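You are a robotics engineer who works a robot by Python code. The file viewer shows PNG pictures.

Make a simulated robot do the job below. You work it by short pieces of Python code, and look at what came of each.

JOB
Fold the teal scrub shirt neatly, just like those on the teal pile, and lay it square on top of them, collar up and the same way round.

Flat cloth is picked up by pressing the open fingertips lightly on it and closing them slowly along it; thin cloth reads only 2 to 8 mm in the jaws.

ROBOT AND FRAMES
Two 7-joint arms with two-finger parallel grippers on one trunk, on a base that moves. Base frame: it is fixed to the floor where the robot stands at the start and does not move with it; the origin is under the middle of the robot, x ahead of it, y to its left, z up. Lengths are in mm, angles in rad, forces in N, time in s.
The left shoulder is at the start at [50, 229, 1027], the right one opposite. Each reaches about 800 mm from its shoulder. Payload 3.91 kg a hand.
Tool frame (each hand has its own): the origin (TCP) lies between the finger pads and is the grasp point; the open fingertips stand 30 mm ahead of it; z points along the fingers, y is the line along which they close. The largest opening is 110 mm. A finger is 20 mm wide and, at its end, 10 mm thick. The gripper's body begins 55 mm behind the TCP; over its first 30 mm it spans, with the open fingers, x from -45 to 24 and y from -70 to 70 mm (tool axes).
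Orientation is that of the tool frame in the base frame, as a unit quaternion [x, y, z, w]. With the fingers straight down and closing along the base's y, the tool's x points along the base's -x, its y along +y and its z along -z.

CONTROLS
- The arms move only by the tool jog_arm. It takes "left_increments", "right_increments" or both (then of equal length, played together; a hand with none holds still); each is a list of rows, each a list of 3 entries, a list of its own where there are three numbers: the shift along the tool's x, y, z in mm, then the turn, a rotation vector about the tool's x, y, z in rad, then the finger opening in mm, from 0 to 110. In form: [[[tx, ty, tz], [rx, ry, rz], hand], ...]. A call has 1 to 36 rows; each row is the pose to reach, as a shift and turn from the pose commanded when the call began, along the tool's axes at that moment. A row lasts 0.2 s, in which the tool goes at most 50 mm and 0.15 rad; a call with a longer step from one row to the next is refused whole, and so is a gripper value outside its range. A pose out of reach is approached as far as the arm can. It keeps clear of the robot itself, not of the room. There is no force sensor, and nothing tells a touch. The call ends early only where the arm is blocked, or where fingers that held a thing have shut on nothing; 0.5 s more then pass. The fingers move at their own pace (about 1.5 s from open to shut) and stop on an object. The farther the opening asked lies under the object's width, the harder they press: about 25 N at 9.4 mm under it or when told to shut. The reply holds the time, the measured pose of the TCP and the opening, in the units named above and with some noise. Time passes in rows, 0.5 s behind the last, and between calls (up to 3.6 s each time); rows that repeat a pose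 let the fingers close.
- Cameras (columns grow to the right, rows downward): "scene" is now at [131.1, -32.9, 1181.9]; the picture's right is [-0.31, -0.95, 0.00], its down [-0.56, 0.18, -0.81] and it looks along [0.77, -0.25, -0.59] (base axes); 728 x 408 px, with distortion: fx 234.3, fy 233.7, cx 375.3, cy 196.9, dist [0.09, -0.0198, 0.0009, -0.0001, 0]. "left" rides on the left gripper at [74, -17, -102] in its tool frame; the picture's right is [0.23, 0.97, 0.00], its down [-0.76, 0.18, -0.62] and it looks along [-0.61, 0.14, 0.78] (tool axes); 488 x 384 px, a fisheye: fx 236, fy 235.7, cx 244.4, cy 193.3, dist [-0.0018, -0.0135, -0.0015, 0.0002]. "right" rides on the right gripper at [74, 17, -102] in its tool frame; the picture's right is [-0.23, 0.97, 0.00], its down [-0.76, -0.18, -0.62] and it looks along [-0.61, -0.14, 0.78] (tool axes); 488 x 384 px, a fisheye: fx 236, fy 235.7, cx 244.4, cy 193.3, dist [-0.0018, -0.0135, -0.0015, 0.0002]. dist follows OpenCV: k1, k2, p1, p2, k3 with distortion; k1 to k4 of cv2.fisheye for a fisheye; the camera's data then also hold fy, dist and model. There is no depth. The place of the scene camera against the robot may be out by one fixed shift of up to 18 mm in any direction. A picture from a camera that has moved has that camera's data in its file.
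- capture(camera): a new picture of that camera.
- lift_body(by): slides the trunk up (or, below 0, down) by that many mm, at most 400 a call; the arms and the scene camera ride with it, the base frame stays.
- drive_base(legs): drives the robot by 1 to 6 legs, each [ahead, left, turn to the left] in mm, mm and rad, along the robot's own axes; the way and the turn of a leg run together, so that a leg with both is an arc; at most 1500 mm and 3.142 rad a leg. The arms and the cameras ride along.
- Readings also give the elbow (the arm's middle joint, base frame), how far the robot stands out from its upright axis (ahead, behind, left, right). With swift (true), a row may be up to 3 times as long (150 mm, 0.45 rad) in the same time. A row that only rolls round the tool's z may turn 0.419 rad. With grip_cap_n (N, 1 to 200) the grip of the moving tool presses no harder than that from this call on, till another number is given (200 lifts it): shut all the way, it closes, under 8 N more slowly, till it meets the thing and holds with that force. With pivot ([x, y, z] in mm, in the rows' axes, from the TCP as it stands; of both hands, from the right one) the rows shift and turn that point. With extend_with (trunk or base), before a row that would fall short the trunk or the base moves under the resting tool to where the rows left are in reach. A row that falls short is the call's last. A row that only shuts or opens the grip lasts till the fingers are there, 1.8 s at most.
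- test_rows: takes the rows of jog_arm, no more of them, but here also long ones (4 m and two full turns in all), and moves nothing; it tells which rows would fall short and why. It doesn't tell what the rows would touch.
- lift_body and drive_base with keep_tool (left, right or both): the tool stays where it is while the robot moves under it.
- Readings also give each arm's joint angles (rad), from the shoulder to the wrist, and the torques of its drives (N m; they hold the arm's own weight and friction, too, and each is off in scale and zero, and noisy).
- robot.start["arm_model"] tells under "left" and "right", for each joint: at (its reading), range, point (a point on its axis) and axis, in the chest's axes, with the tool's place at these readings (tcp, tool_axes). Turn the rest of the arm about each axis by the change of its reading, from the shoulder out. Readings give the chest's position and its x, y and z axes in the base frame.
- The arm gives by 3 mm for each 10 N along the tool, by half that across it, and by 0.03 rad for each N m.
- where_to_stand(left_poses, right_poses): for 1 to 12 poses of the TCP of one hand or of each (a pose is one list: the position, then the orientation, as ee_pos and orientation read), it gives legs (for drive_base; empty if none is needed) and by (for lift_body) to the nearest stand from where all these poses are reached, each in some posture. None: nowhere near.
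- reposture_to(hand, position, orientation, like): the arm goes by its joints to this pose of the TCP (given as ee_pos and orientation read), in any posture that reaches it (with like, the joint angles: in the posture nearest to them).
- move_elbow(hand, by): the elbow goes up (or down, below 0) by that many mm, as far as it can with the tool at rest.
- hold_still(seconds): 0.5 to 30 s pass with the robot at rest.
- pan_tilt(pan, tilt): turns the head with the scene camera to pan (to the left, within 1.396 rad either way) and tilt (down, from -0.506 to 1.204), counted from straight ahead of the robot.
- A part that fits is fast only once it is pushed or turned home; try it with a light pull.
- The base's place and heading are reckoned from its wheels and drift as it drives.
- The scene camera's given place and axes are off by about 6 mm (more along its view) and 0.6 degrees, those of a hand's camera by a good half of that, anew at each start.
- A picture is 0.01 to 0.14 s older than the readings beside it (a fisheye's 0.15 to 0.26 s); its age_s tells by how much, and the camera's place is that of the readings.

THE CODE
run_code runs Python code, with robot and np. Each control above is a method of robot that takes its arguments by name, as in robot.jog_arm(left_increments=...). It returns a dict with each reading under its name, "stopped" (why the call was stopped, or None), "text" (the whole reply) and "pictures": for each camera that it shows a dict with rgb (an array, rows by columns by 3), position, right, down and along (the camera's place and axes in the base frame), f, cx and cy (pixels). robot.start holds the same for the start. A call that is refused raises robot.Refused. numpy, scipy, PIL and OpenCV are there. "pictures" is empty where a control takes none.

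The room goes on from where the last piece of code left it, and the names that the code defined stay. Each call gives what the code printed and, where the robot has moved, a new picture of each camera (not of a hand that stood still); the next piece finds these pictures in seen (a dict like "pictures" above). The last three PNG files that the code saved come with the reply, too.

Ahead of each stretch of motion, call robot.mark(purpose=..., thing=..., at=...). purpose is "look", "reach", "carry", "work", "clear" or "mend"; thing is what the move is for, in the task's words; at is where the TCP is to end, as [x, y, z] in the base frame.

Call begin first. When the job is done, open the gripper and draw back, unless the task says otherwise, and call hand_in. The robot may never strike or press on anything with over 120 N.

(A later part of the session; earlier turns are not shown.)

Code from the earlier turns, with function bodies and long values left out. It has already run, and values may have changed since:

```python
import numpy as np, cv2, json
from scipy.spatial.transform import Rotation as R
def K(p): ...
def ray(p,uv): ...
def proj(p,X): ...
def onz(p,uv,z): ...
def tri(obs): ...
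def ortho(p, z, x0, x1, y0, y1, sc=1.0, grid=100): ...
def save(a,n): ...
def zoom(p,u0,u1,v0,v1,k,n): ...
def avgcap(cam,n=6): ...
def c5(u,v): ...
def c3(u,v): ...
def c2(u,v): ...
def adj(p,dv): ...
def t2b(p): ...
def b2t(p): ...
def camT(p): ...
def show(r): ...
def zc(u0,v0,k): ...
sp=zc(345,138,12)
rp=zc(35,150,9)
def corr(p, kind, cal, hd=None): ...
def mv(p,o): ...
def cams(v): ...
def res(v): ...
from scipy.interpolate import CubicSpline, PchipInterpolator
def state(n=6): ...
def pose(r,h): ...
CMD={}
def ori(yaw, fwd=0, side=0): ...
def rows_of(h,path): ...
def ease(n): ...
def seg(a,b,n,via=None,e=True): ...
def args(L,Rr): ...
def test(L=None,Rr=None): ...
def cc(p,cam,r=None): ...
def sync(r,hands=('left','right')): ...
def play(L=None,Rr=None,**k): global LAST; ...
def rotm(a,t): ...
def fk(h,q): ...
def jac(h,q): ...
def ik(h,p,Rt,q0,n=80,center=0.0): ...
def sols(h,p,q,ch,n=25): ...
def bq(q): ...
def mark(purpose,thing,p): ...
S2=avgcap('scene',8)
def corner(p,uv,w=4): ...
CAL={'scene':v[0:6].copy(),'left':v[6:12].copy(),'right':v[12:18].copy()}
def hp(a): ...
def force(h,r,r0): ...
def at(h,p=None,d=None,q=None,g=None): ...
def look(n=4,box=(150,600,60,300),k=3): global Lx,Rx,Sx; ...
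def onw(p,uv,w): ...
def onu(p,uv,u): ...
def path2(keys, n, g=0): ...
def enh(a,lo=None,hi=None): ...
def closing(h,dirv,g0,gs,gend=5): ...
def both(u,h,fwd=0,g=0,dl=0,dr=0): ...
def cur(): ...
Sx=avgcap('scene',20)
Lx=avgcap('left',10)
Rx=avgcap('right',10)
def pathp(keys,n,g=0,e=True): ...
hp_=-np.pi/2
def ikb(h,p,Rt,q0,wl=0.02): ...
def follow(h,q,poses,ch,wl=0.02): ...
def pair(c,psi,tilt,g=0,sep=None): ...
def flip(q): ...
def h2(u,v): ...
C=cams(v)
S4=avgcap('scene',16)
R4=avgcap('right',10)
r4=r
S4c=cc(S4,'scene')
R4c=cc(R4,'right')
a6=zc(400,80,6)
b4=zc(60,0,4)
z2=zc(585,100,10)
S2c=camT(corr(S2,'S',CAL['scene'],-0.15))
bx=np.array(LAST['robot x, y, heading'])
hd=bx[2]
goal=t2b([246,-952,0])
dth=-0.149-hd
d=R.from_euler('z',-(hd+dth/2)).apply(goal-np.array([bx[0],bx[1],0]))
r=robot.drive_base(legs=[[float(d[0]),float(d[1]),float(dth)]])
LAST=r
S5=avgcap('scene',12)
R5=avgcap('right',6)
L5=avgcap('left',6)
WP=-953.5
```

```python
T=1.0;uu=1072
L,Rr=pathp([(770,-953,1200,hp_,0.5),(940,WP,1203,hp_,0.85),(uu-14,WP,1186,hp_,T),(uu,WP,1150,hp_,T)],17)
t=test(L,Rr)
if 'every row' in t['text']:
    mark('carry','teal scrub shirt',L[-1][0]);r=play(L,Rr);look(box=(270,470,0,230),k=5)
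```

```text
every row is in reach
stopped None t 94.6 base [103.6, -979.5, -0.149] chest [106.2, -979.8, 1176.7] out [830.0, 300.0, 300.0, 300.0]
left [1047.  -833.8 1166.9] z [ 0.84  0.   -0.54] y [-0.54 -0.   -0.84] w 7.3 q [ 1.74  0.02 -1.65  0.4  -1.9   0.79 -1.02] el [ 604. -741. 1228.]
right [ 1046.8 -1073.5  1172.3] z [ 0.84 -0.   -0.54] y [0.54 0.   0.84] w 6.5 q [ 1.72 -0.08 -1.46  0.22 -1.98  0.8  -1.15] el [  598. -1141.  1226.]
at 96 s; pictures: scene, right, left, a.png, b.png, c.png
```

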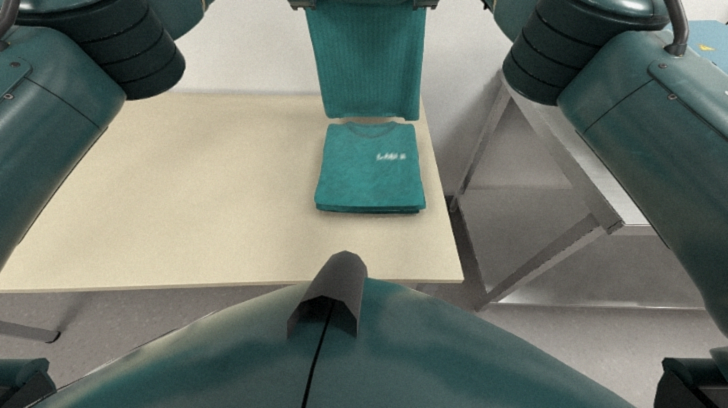

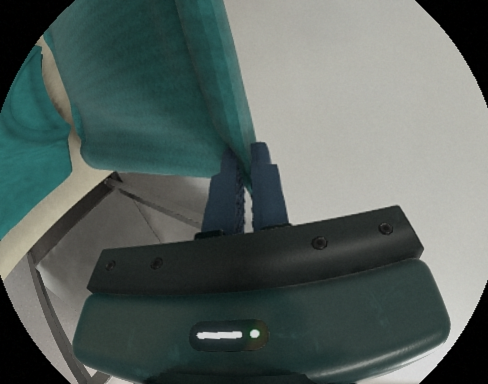

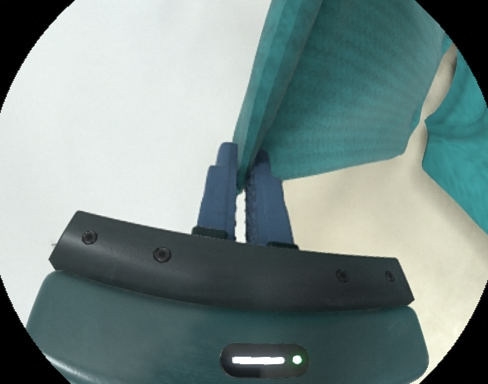

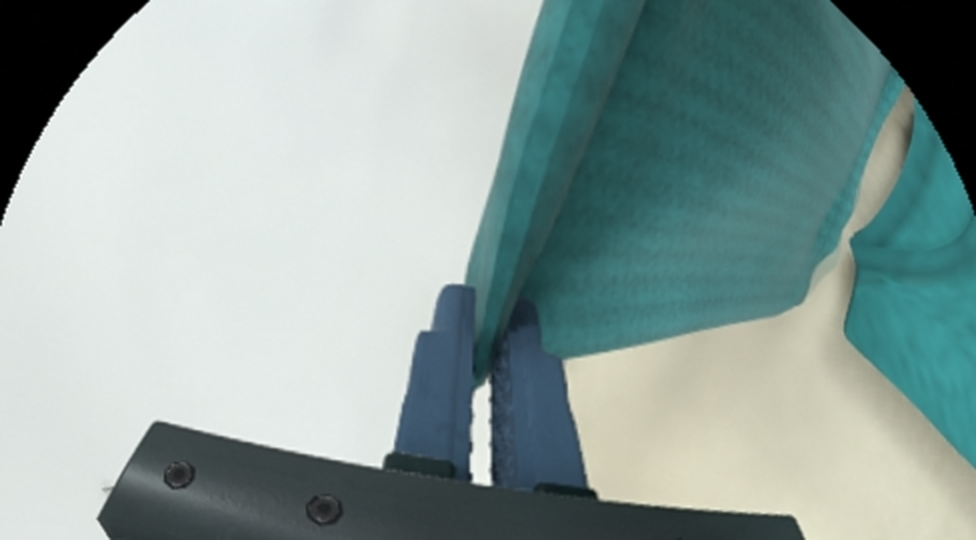

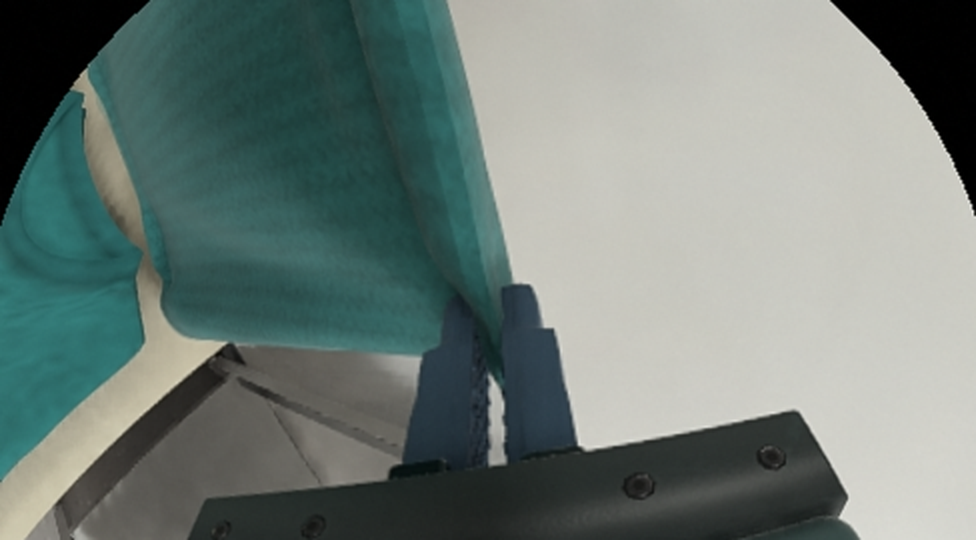

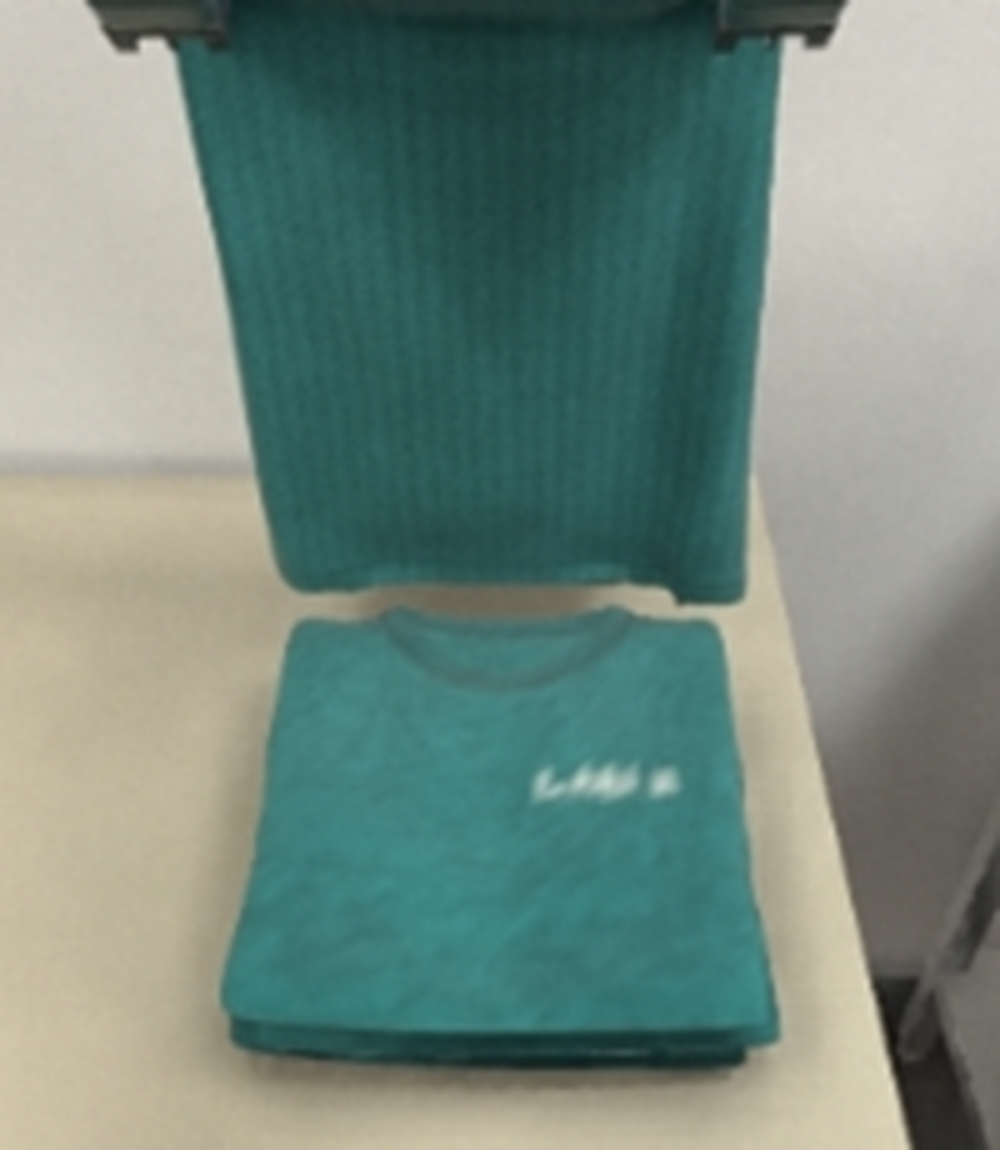

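```python
Sc=cc(Sx,'scene');Lc=cc(Lx,'left');Rc=cc(Rx,'right');s5=zc(270,0,5)
print('hemL',tri([(Sc,s5(288,586)),(Lc,h2(800,303))]),'hemR',tri([(Sc,s5(744,600)),(Rc,h2(175,330))]))
for z in(845,855): print(z,onz(Sc,[s5(283,580),s5(500,584),s5(747,598)],z).round().tolist())
print('pile',onz(Sc,[s5(294,624),s5(720,624),s5(222,1005),s5(778,1025),s5(395,608),s5(617,607)],842).round().tolist())
print('pile FL',tri([(Sc,s5(296,623)),(Lc,h2(846,332))]),'FR',tri([(Sc,s5(718,623)),(Rc,h2(145,342))]))
print('neck',tri([(Sc,s5(395,607)),(Lc,h2(850,238)),(Rc,h2(84,94))]))
```

```text
hemL (array([1063.408, -817.537,  842.376]), [array([2. , 0.2]), array([-1.7,  3.5])]) hemR (array([ 1046.264, -1110.08 ,   839.906]), [array([-2. ,  0.4]), array([1.9, 3.3])])
845 [[1067.0, -807.0, 845.0], [1062.0, -954.0, 845.0], [1043.0, -1118.0, 845.0]]
855 [[1052.0, -811.0, 855.0], [1047.0, -954.0, 855.0], [1028.0, -1114.0, 855.0]]
pile [[1023.0, -819.0, 842.0], [1020.0, -1098.0, 842.0], [712.0, -817.0, 842.0], [696.0, -1092.0, 842.0], [1040.0, -884.0, 842.0], [1040.0, -1032.0, 842.0]]
pile FL (array([1016.534, -825.797,  847.068]), [array([1.2, 0.1]), array([-1.1,  2.2])]) FR (array([ 1017.747, -1095.117,   843.971]), [array([-0.3,  0.1]), array([0.3, 0.5])])
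neck (array([1052.927, -886.296,  836.401]), [array([ 1.1, -0.6]), array([-2.2,  4. ]), array([-0.4,  2.9])])
at 96 s; pictures: none, as the robot has not moved
```

```python
WP=-952
keys=[(1072,-953.5,1150,hp_,1.0),(1066,WP,1128,hp_,1.0),(1030,WP,1120,hp_,1.0),(968,WP,1110,hp_,1.0),(852,WP,1000,hp_,1.0),(790,WP,935,hp_,0.95)]
L,Rr=pathp(keys,22)
L2,R2_=pathp([keys[-1],(752,WP,893,hp_,0.92),(722,WP,858,hp_,0.9)],8)
t=test(L+L2,Rr+R2_)
if 'every row' in t['text']:
    mark('carry','teal scrub shirt',L2[-1][0]);r=play(L,Rr);look(box=(270,470,60,260),k=5)
```

```text
every row is in reach
stopped None t 101.0 base [103.6, -979.5, -0.149] chest [105.9, -979.8, 1177.4] out [560.0, 300.0, 470.0, 460.0]
left [ 766.3 -832.6  952.6] z [ 0.82 -0.   -0.58] y [-0.58 -0.   -0.82] w 7.2 q [ 1.58  0.64 -1.98  2.05 -2.77  1.27  0.24] el [ 559. -557. 1172.]
right [  764.9 -1072.3   960. ] z [ 0.82  0.   -0.58] y [0.58 0.   0.82] w 6.5 q [ 1.45  0.65 -1.81  2.05 -2.78  1.32  0.11] el [  549. -1358.  1143.]
at 101 s; pictures: scene, right, left, a.png, b.png, c.png
```

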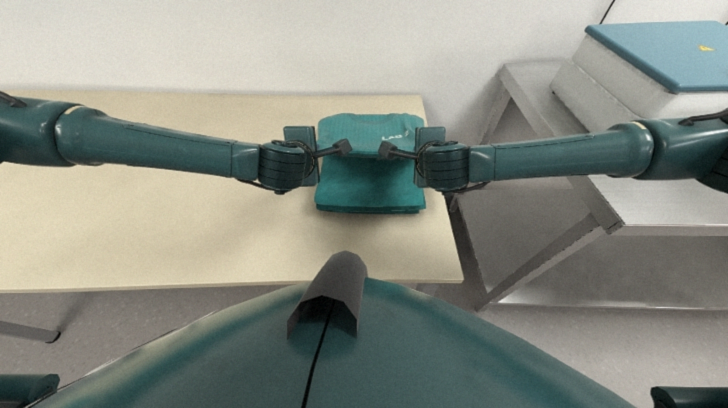

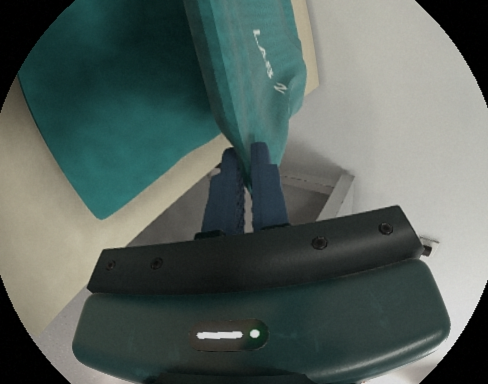

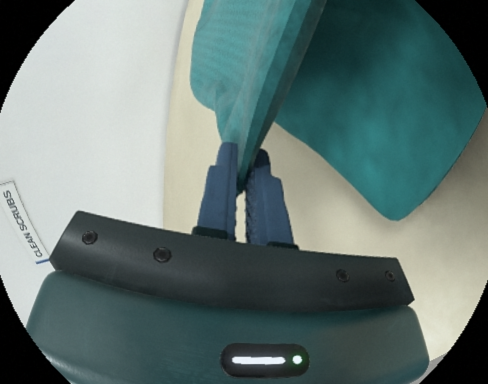

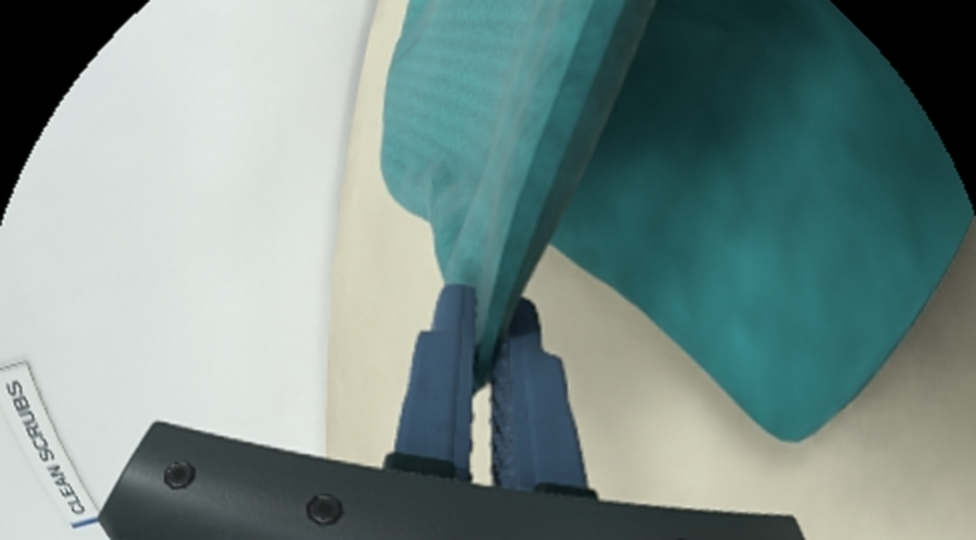

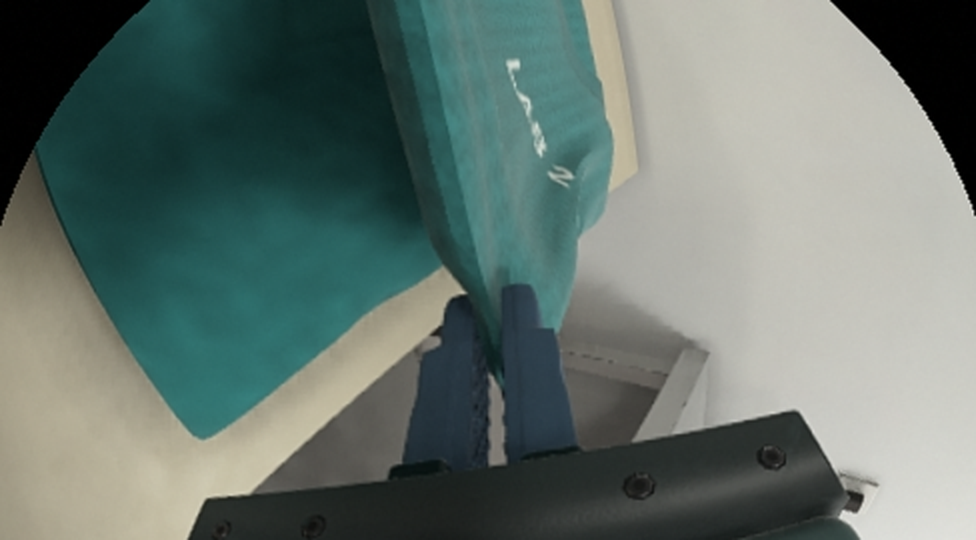

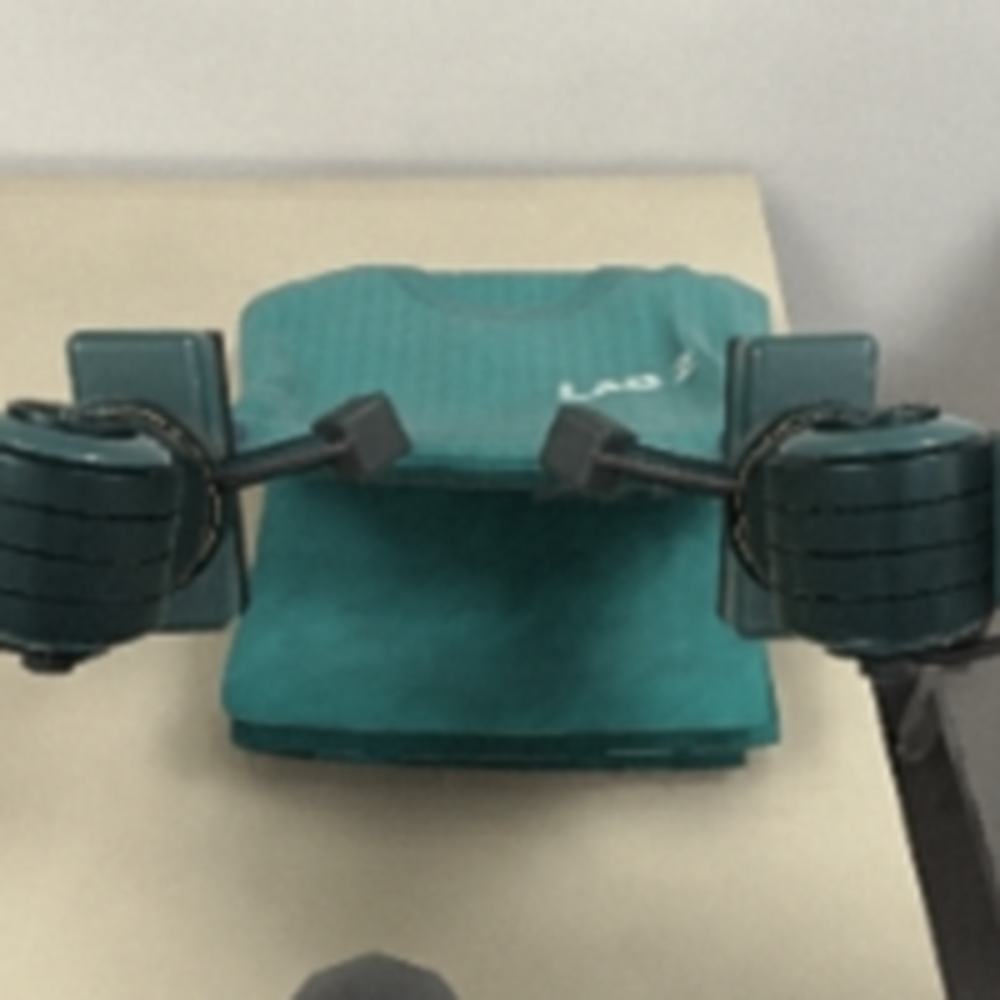

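```python
Sc=cc(Sx,'scene');s5=zc(270,60,5)
for z in(860,875,890): print(z,onz(Sc,[s5(241,320),s5(772,310),s5(380,266),s5(630,266),s5(562,398)],z).round().tolist())
L2,R2_=pathp([(790,WP,935,hp_,0.95),(754,WP,895,hp_,0.92),(722,WP,861,hp_,0.9)],9)
t=test(L2,R2_)
if 'every row' in t['text']:
    rfree=LAST
    mark('carry','teal scrub shirt',L2[-1][0]);r=play(L2,R2_);look(box=(270,470,70,250),k=6)
    for h in('left','right'): print(force(h,r,rfree))
```

```text
860 [[1003.0, -791.0, 860.0], [1009.0, -1127.0, 860.0], [1061.0, -875.0, 860.0], [1059.0, -1040.0, 860.0], [926.0, -992.0, 860.0]]
875 [[982.0, -797.0, 875.0], [988.0, -1122.0, 875.0], [1038.0, -878.0, 875.0], [1036.0, -1038.0, 875.0], [907.0, -991.0, 875.0]]
890 [[960.0, -803.0, 890.0], [966.0, -1117.0, 890.0], [1015.0, -881.0, 890.0], [1013.0, -1035.0, 890.0], [888.0, -990.0, 890.0]]
every row is in reach
stopped None t 103.5 base [103.6, -979.5, -0.149] chest [105.7, -979.7, 1176.2] out [490.0, 300.0, 420.0, 430.0]
left [ 699.1 -832.3  880.7] z [ 0.78  0.   -0.62] y [-0.62 -0.   -0.78] w 7.3 q [ 1.7   0.43 -2.4   2.14 -2.86  1.31  0.7 ] el [ 585. -610. 1197.]
right [  698.7 -1072.2   887.9] z [ 0.79  0.   -0.61] y [0.61 0.   0.79] w 6.8 q [ 1.62  0.48 -2.28  2.15 -2.87  1.34  0.58] el [  575. -1317.  1178.]
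[ 0.5 -1.   4.9]
[4.2 1.6 3.9]
at 103 s; pictures: scene, right, left, a.png, b.png, c.png
```

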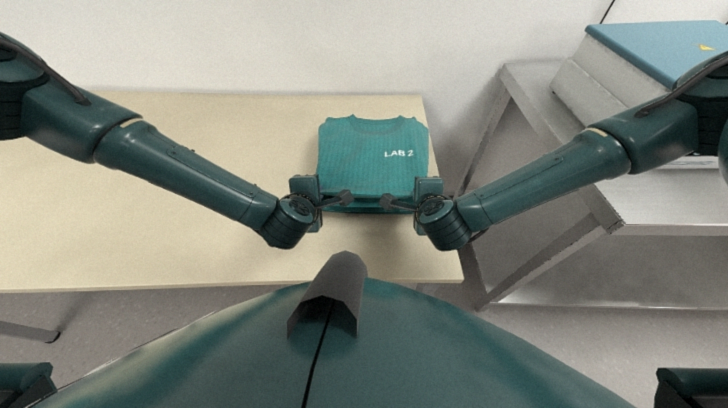

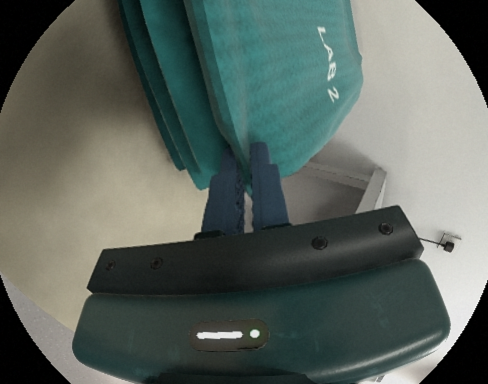

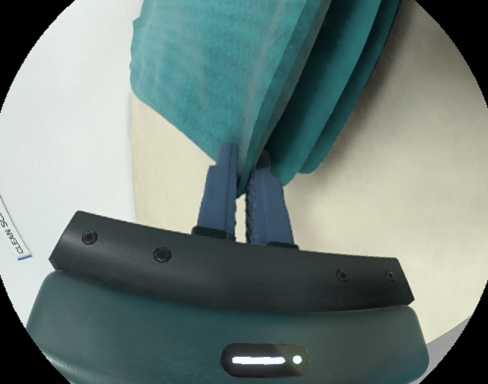

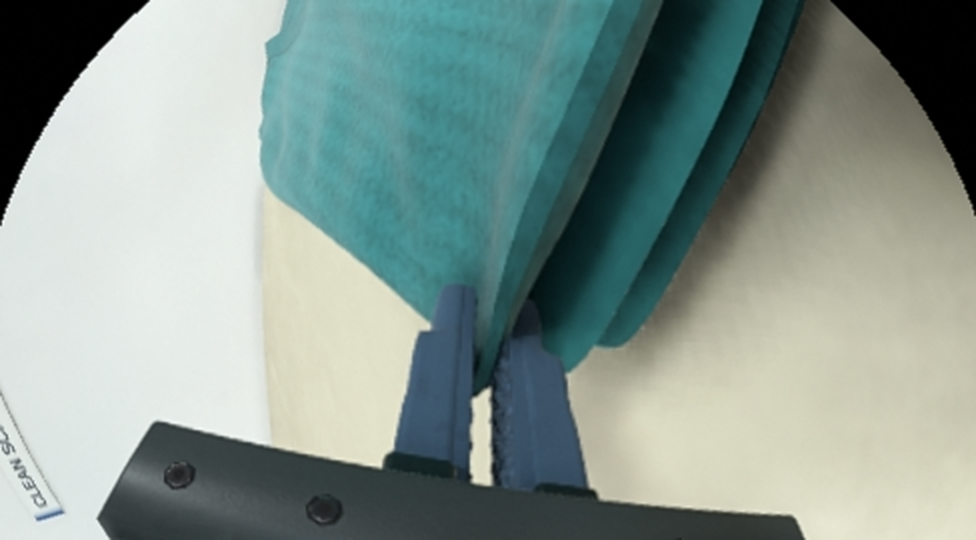

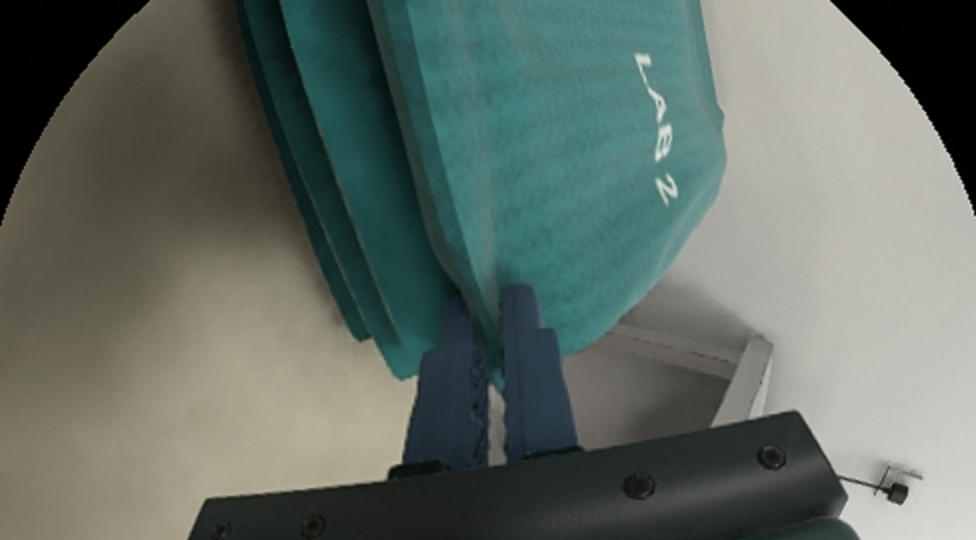

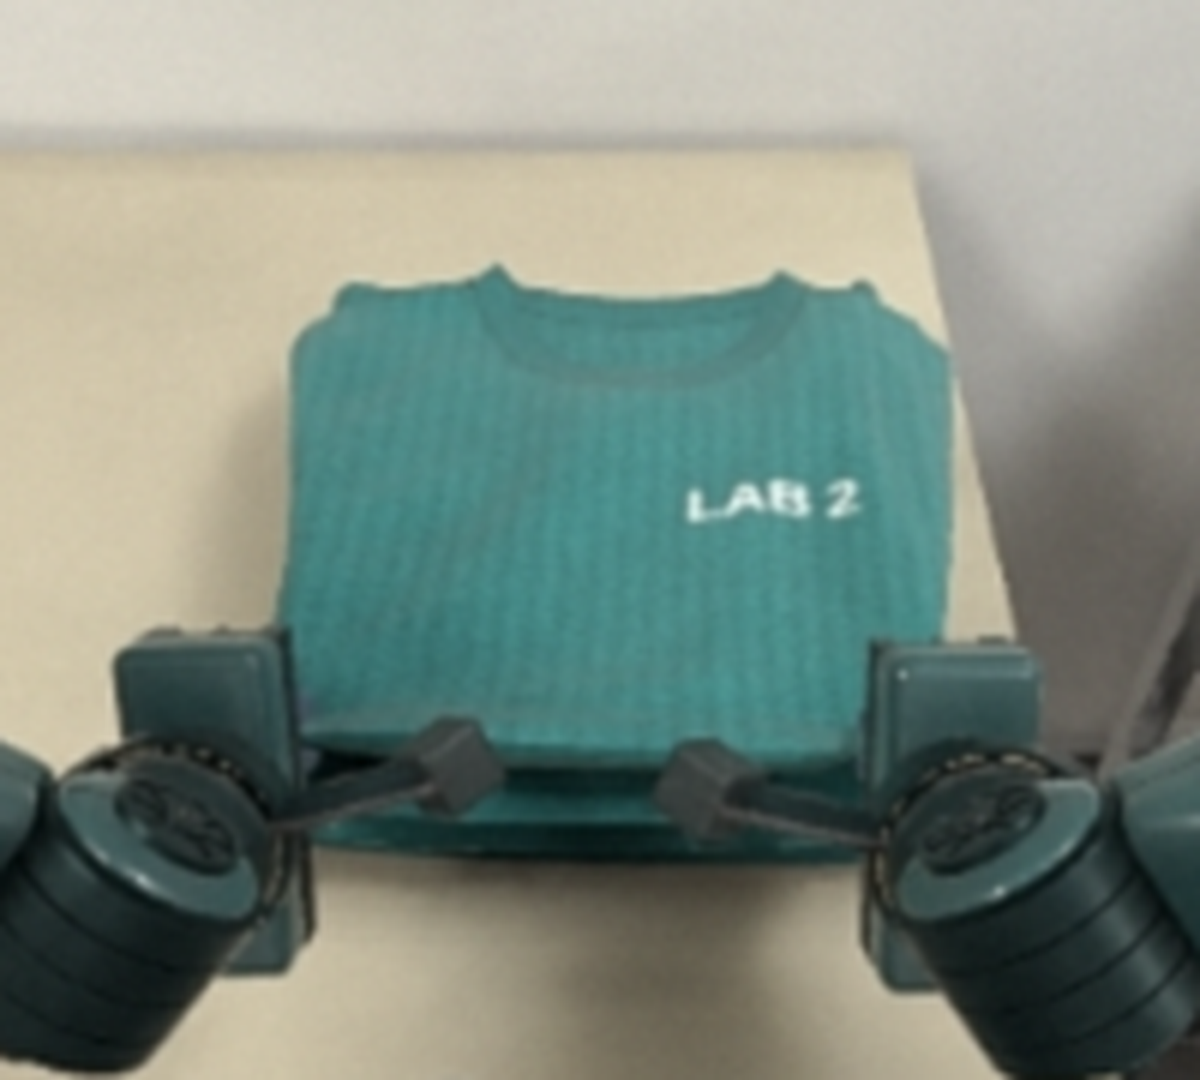

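```python
Sx=avgcap('scene',24);Lx=avgcap('left',12);Rx=avgcap('right',12);S6,L6,R6=Sx,Lx,Rx
Sc=cc(Sx,'scene');Lc=cc(Lx,'left');Rc=cc(Rx,'right');s6=zc(270,70,6)
print('neckL',tri([(Sc,s6(497,264)),(Lc,h2(265,46))]),'neckR',tri([(Sc,s6(782,272)),(Rc,h2(722,118))]))
print('L',tri([(Sc,s6(690,521)),(Rc,h2(636,55))]),'2',tri([(Sc,s6(845,498)),(Rc,h2(668,190))]))
print('shL',tri([(Sc,s6(292,350)),(Lc,h2(268,188))]))
o1=ortho(Sc,868,640,1100,-1170,-750,2,50);o2=ortho(cc(S4,'scene',r4),842,640,1100,-1170,-750,2,50)
save(np.hstack([o1,o2]),'a.png')
zoom(Lx,110,300,0,200,6,'b.png');zoom(Rx,200,390,0,200,6,'c.png')
```

```text
neckL (array([1053.601, -899.995,  860.396]), [array([0.7, 0.2]), array([-0.6,  1.3])]) neckR (array([ 1032.359, -1053.775,   868.389]), [array([0.6, 0.1]), array([-0. , -1.1])])
L (array([ 826.585, -997.128,  881.516]), [array([ 0.6, -0.1]), array([-0.5, -1.7])]) 2 (array([  836.93 , -1064.666,   884.467]), [array([-0.1, -0. ]), array([-0.1,  0.2])])
shL (array([ 973.144, -795.807,  864.097]), [array([-0.4,  0.1]), array([-0.1, -0.9])])
at 103 s; pictures: a.png, b.png, c.png
```

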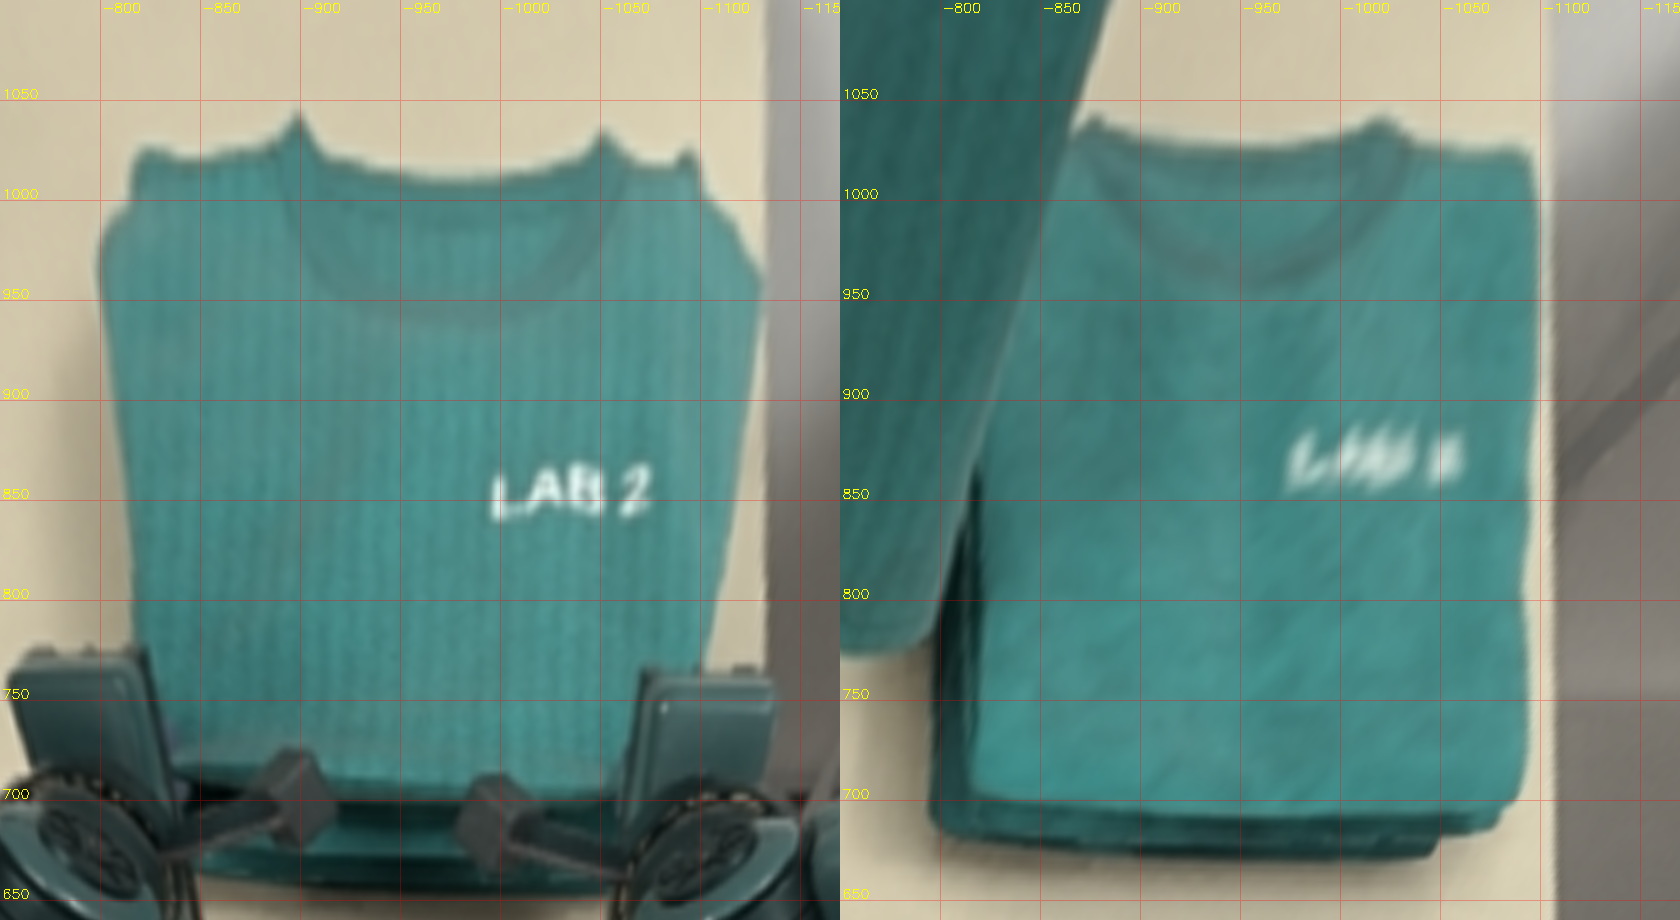

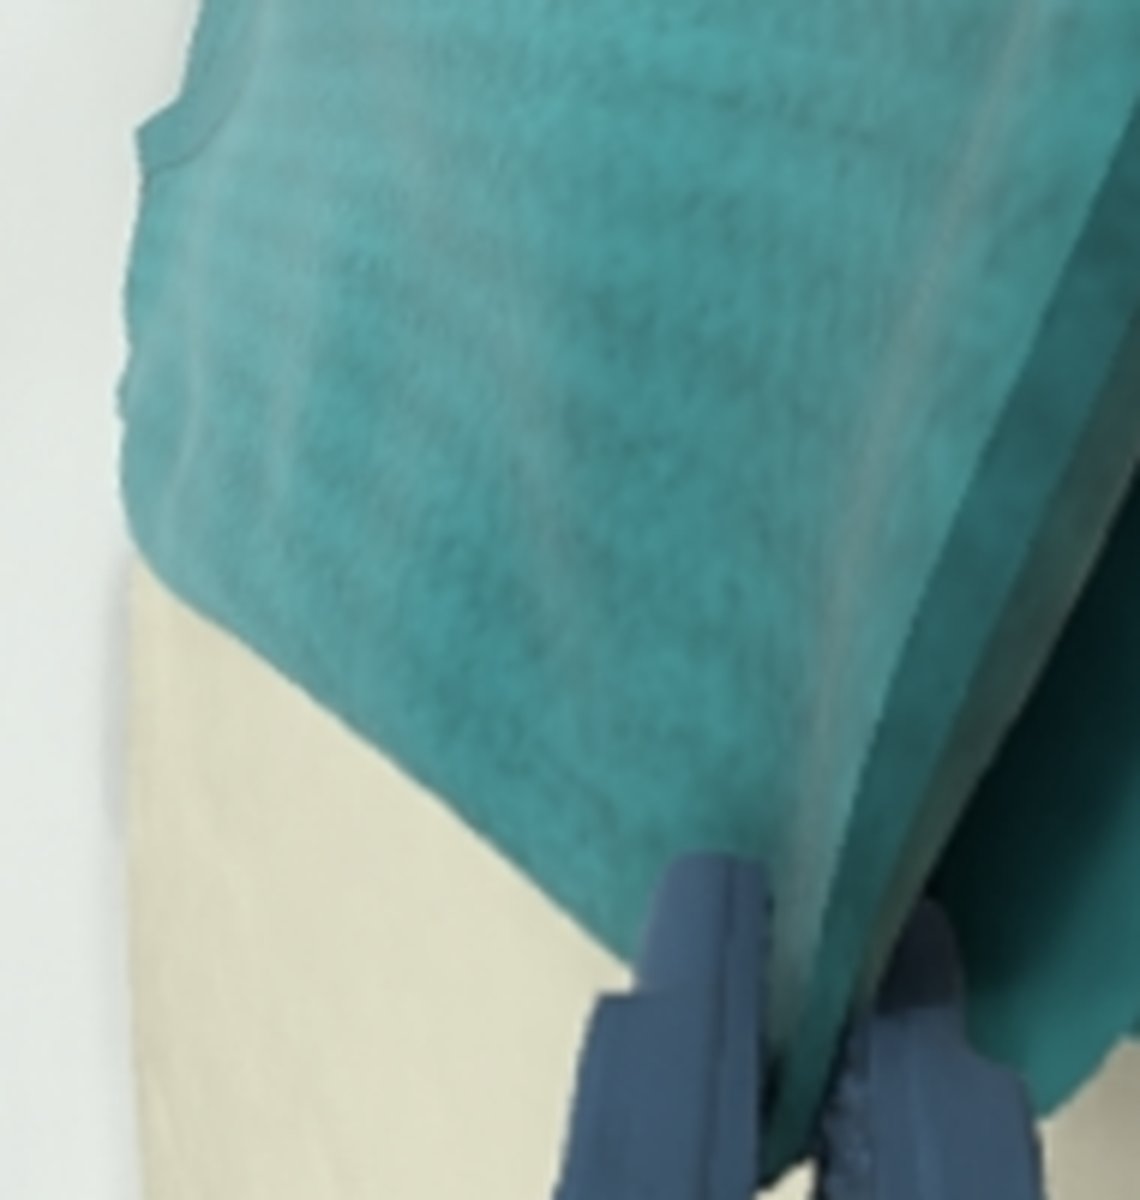

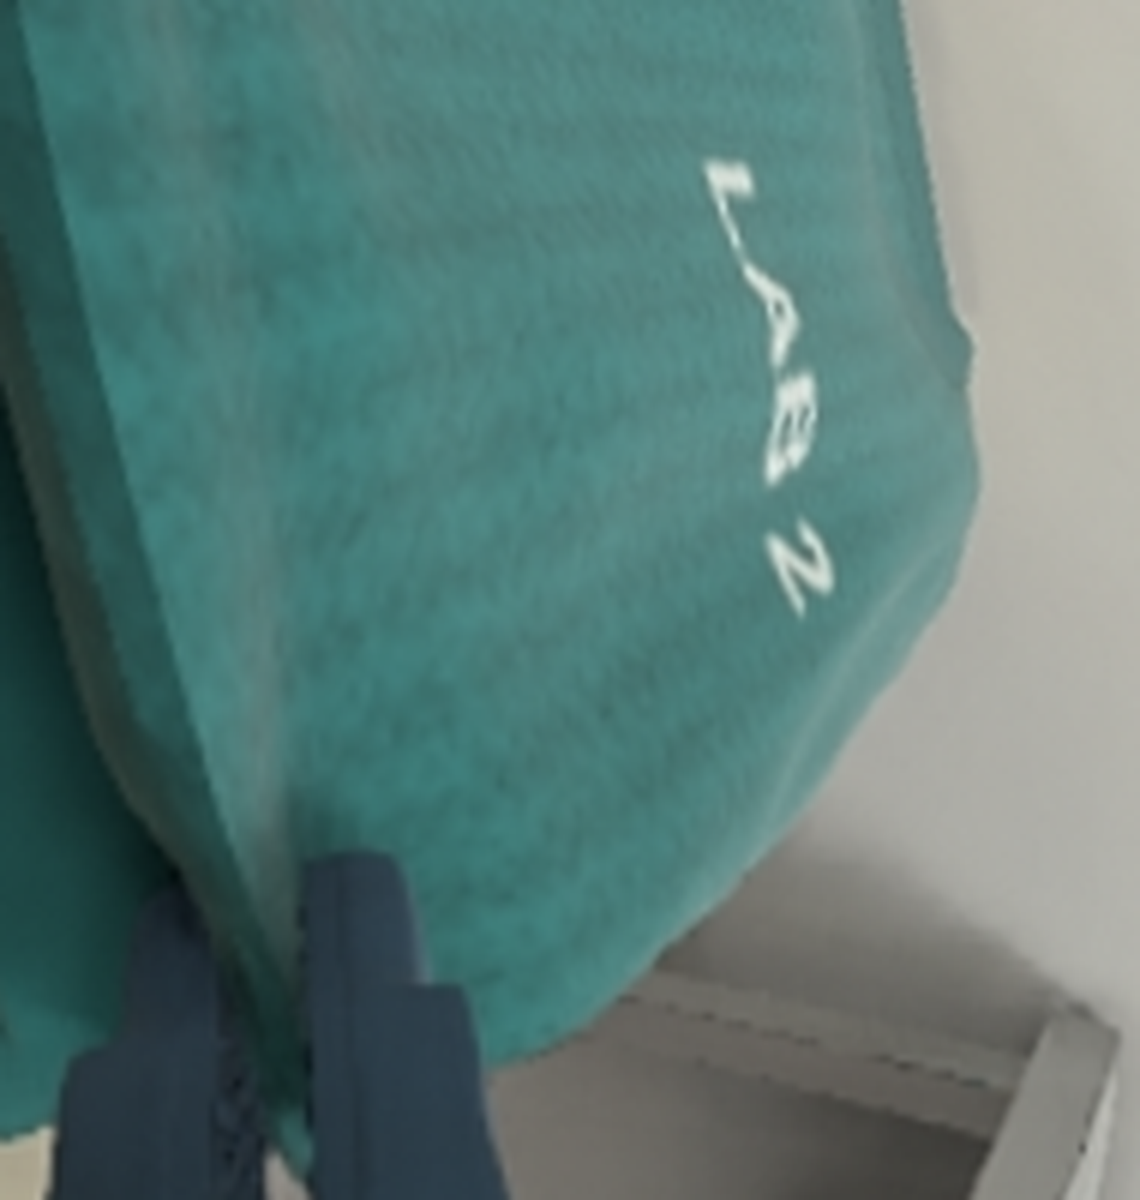

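```python
def pair2(u,w,z,tilt,sep,beta,g=0):
    out=[]
    for s,dz,yw in((1,0,np.pi/2),(-1,7.3,-np.pi/2)):
        q=ori(yw,tilt)*R.from_euler('y',beta);tip=np.array([u,w+s*sep/2,z+dz]);out.append([tip-q.apply([0,0,30]),q,g])
    return out
def pathq(keys,n,g=0,e=True):
    Kk=np.array(keys,float);d=np.r_[0,np.cumsum(np.linalg.norm(np.diff(Kk*[1,1,1,330,0.5,330],axis=0),axis=1))];d/=d[-1]
    f=PchipInterpolator(d,Kk);P=[pair2(*f(t),g=g) for t in (ease(n) if e else np.arange(1,n+1)/n)]
    return [p[0] for p in P],[p[1] for p in P]
print(pair2(722,-952,861,0.9,240,0)[0][0],CMD['left'][0],pair2(722,-952,861,0.9,240,0.3)[0][1].apply([0,0,1]),pair2(722,-952,861,0.9,240,0.3)[1][1].apply([0,0,1]))
for uu,T in((1066,1.1),(1060,1.15),(1050,1.1)):
    upk=[(722,-952,861,0.9,240,0),(760,-952,915,0.93,240,0),(860,-951,1030,1.0,240,0.03),(970,-950,1145,1.05,225,0.12),(1030,-948,1178,T,170,0.26),(uu,-947,1165,T,142,0.32)]
    dn=[upk[-1],(uu-4,-947,1138,T,142,0.32),(1025,-947,1128,T,142,0.32),(965,-947,1112,1.05,142,0.32),(865,-948,1010,1.0,150,0.3),(790,-950,935,0.95,195,0.16),(722,-952,861,0.9,240,0)]
    A=pathq(upk,16,e=False);B=pathq(dn,19,e=False);print(uu,T);t=test(A[0]+B[0],A[1]+B[1])
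```

```text
[ 698.5   -832.     879.648] [ 698.5   -832.     879.648] [ 0.748 -0.296 -0.594] [ 0.748  0.296 -0.594]
1066 1.1
every row is in reach
1060 1.15
every row is in reach
1050 1.1
every row is in reach
at 103 s; pictures: scene
```

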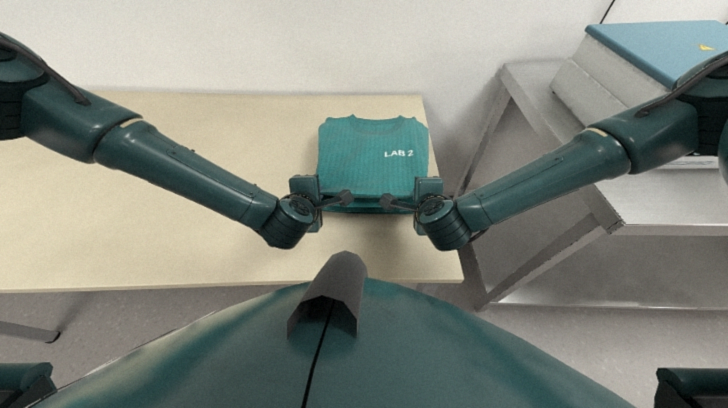

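```python
uu,T=1066,1.1
upk=[(722,-952,861,0.9,240,0),(760,-952,915,0.93,240,0),(860,-951,1030,1.0,240,0.03),(970,-950,1148,1.05,228,0.12),(1030,-948,1182,T,175,0.26),(uu,-947,1170,T,142,0.32)]
L,Rr=pathq(upk,26)
t=test(L,Rr)
if 'every row' in t['text']:
    mark('mend','teal scrub shirt',L[-1][0]);r=play(L,Rr);look(n=8,box=(270,470,0,230),k=5)
```

```text
every row is in reach
stopped None t 109.7 base [103.6, -979.5, -0.149] chest [106.1, -979.8, 1176.6] out [830.0, 300.0, 330.0, 300.0]
left [1040.5 -866.1 1183.3] z [ 0.85 -0.31 -0.43] y [-0.45  0.   -0.89] w 7.2 q [ 1.8   0.16 -1.85  0.62 -1.41  0.5  -1.23] el [ 600. -698. 1243.]
right [ 1040.6 -1028.1  1189.9] z [ 0.84  0.31 -0.43] y [0.46 0.   0.89] w 6.5 q [ 1.77  0.08 -1.73  0.5  -1.45  0.56 -1.31] el [  599. -1190.  1236.]
at 111 s; pictures: scene, right, left, a.png, b.png, c.png
```

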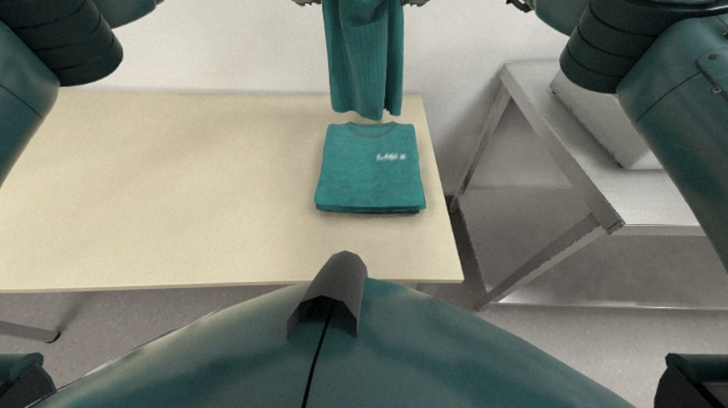

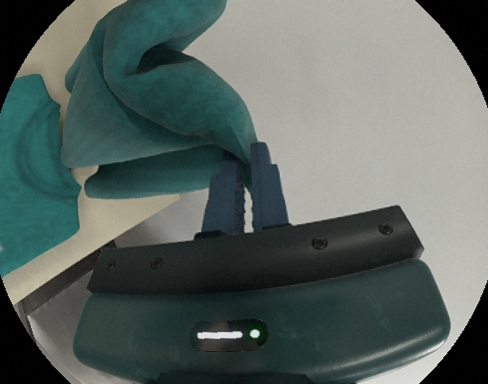

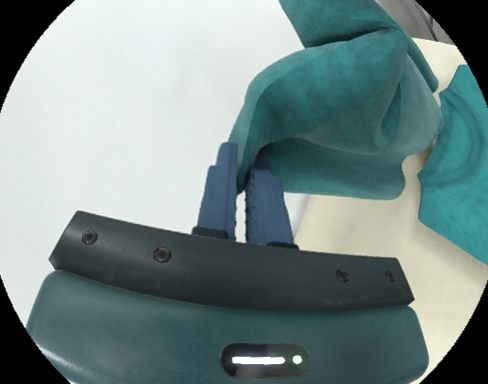

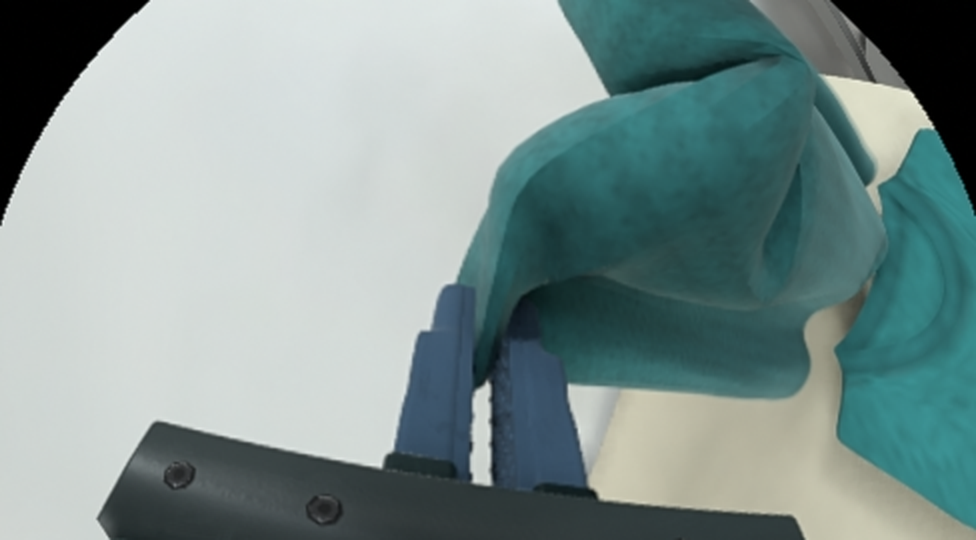

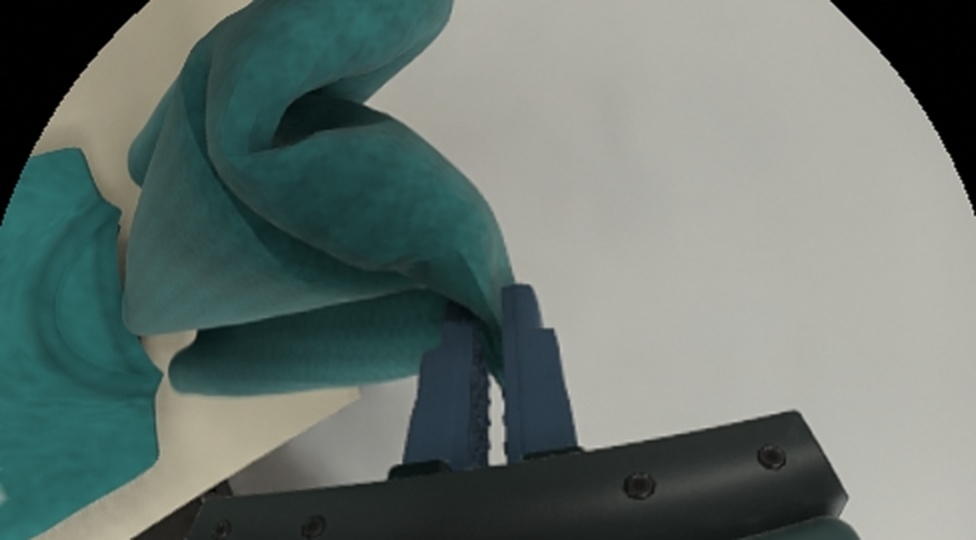

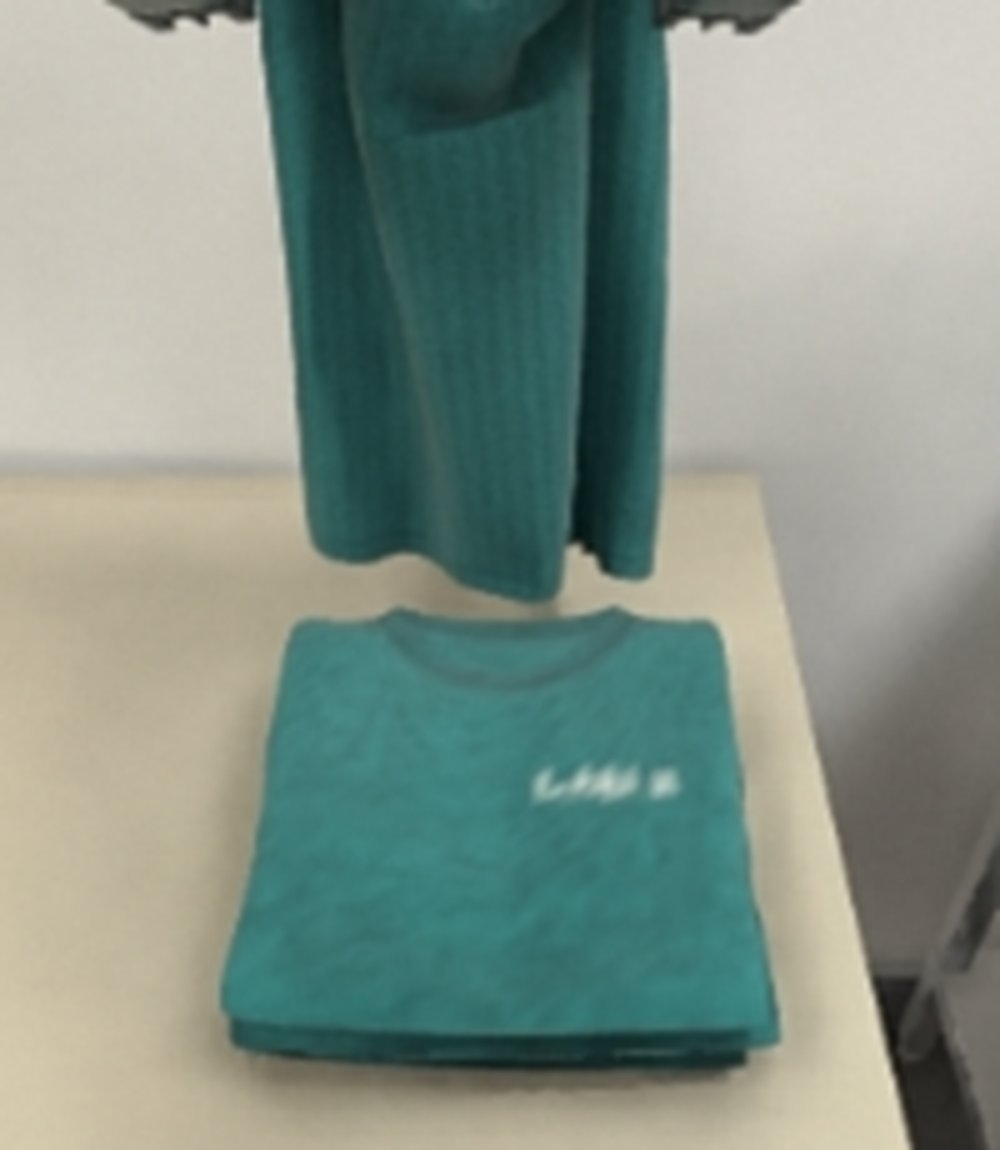

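```python
L,Rr=pathq([(1066,-947,1170,1.1,142,0.32),(1068,-947,1150,1.1,168,0.21)],5)
t=test(L,Rr)
if 'every row' in t['text']:
    mark('mend','teal scrub shirt',L[-1][0]);r=play(L,Rr);look(n=8,box=(270,470,0,230),k=5)
```

```text
every row is in reach
stopped None t 112.6 base [103.6, -979.5, -0.149] chest [106.1, -979.8, 1176.6] out [830.0, 300.0, 330.0, 310.0]
left [1042.2 -856.3 1164.1] z [ 0.87 -0.21 -0.44] y [-0.45 -0.   -0.89] w 7.2 q [ 1.83  0.15 -2.    0.67 -1.57  0.48 -0.96] el [ 599. -700. 1248.]
right [ 1041.5 -1038.1  1170.4] z [ 0.87  0.21 -0.44] y [ 0.45 -0.    0.89] w 6.5 q [ 1.79  0.09 -1.87  0.58 -1.6   0.54 -1.03] el [  599. -1194.  1238.]
at 113 s; pictures: scene, right, left, a.png, b.png, c.png
```

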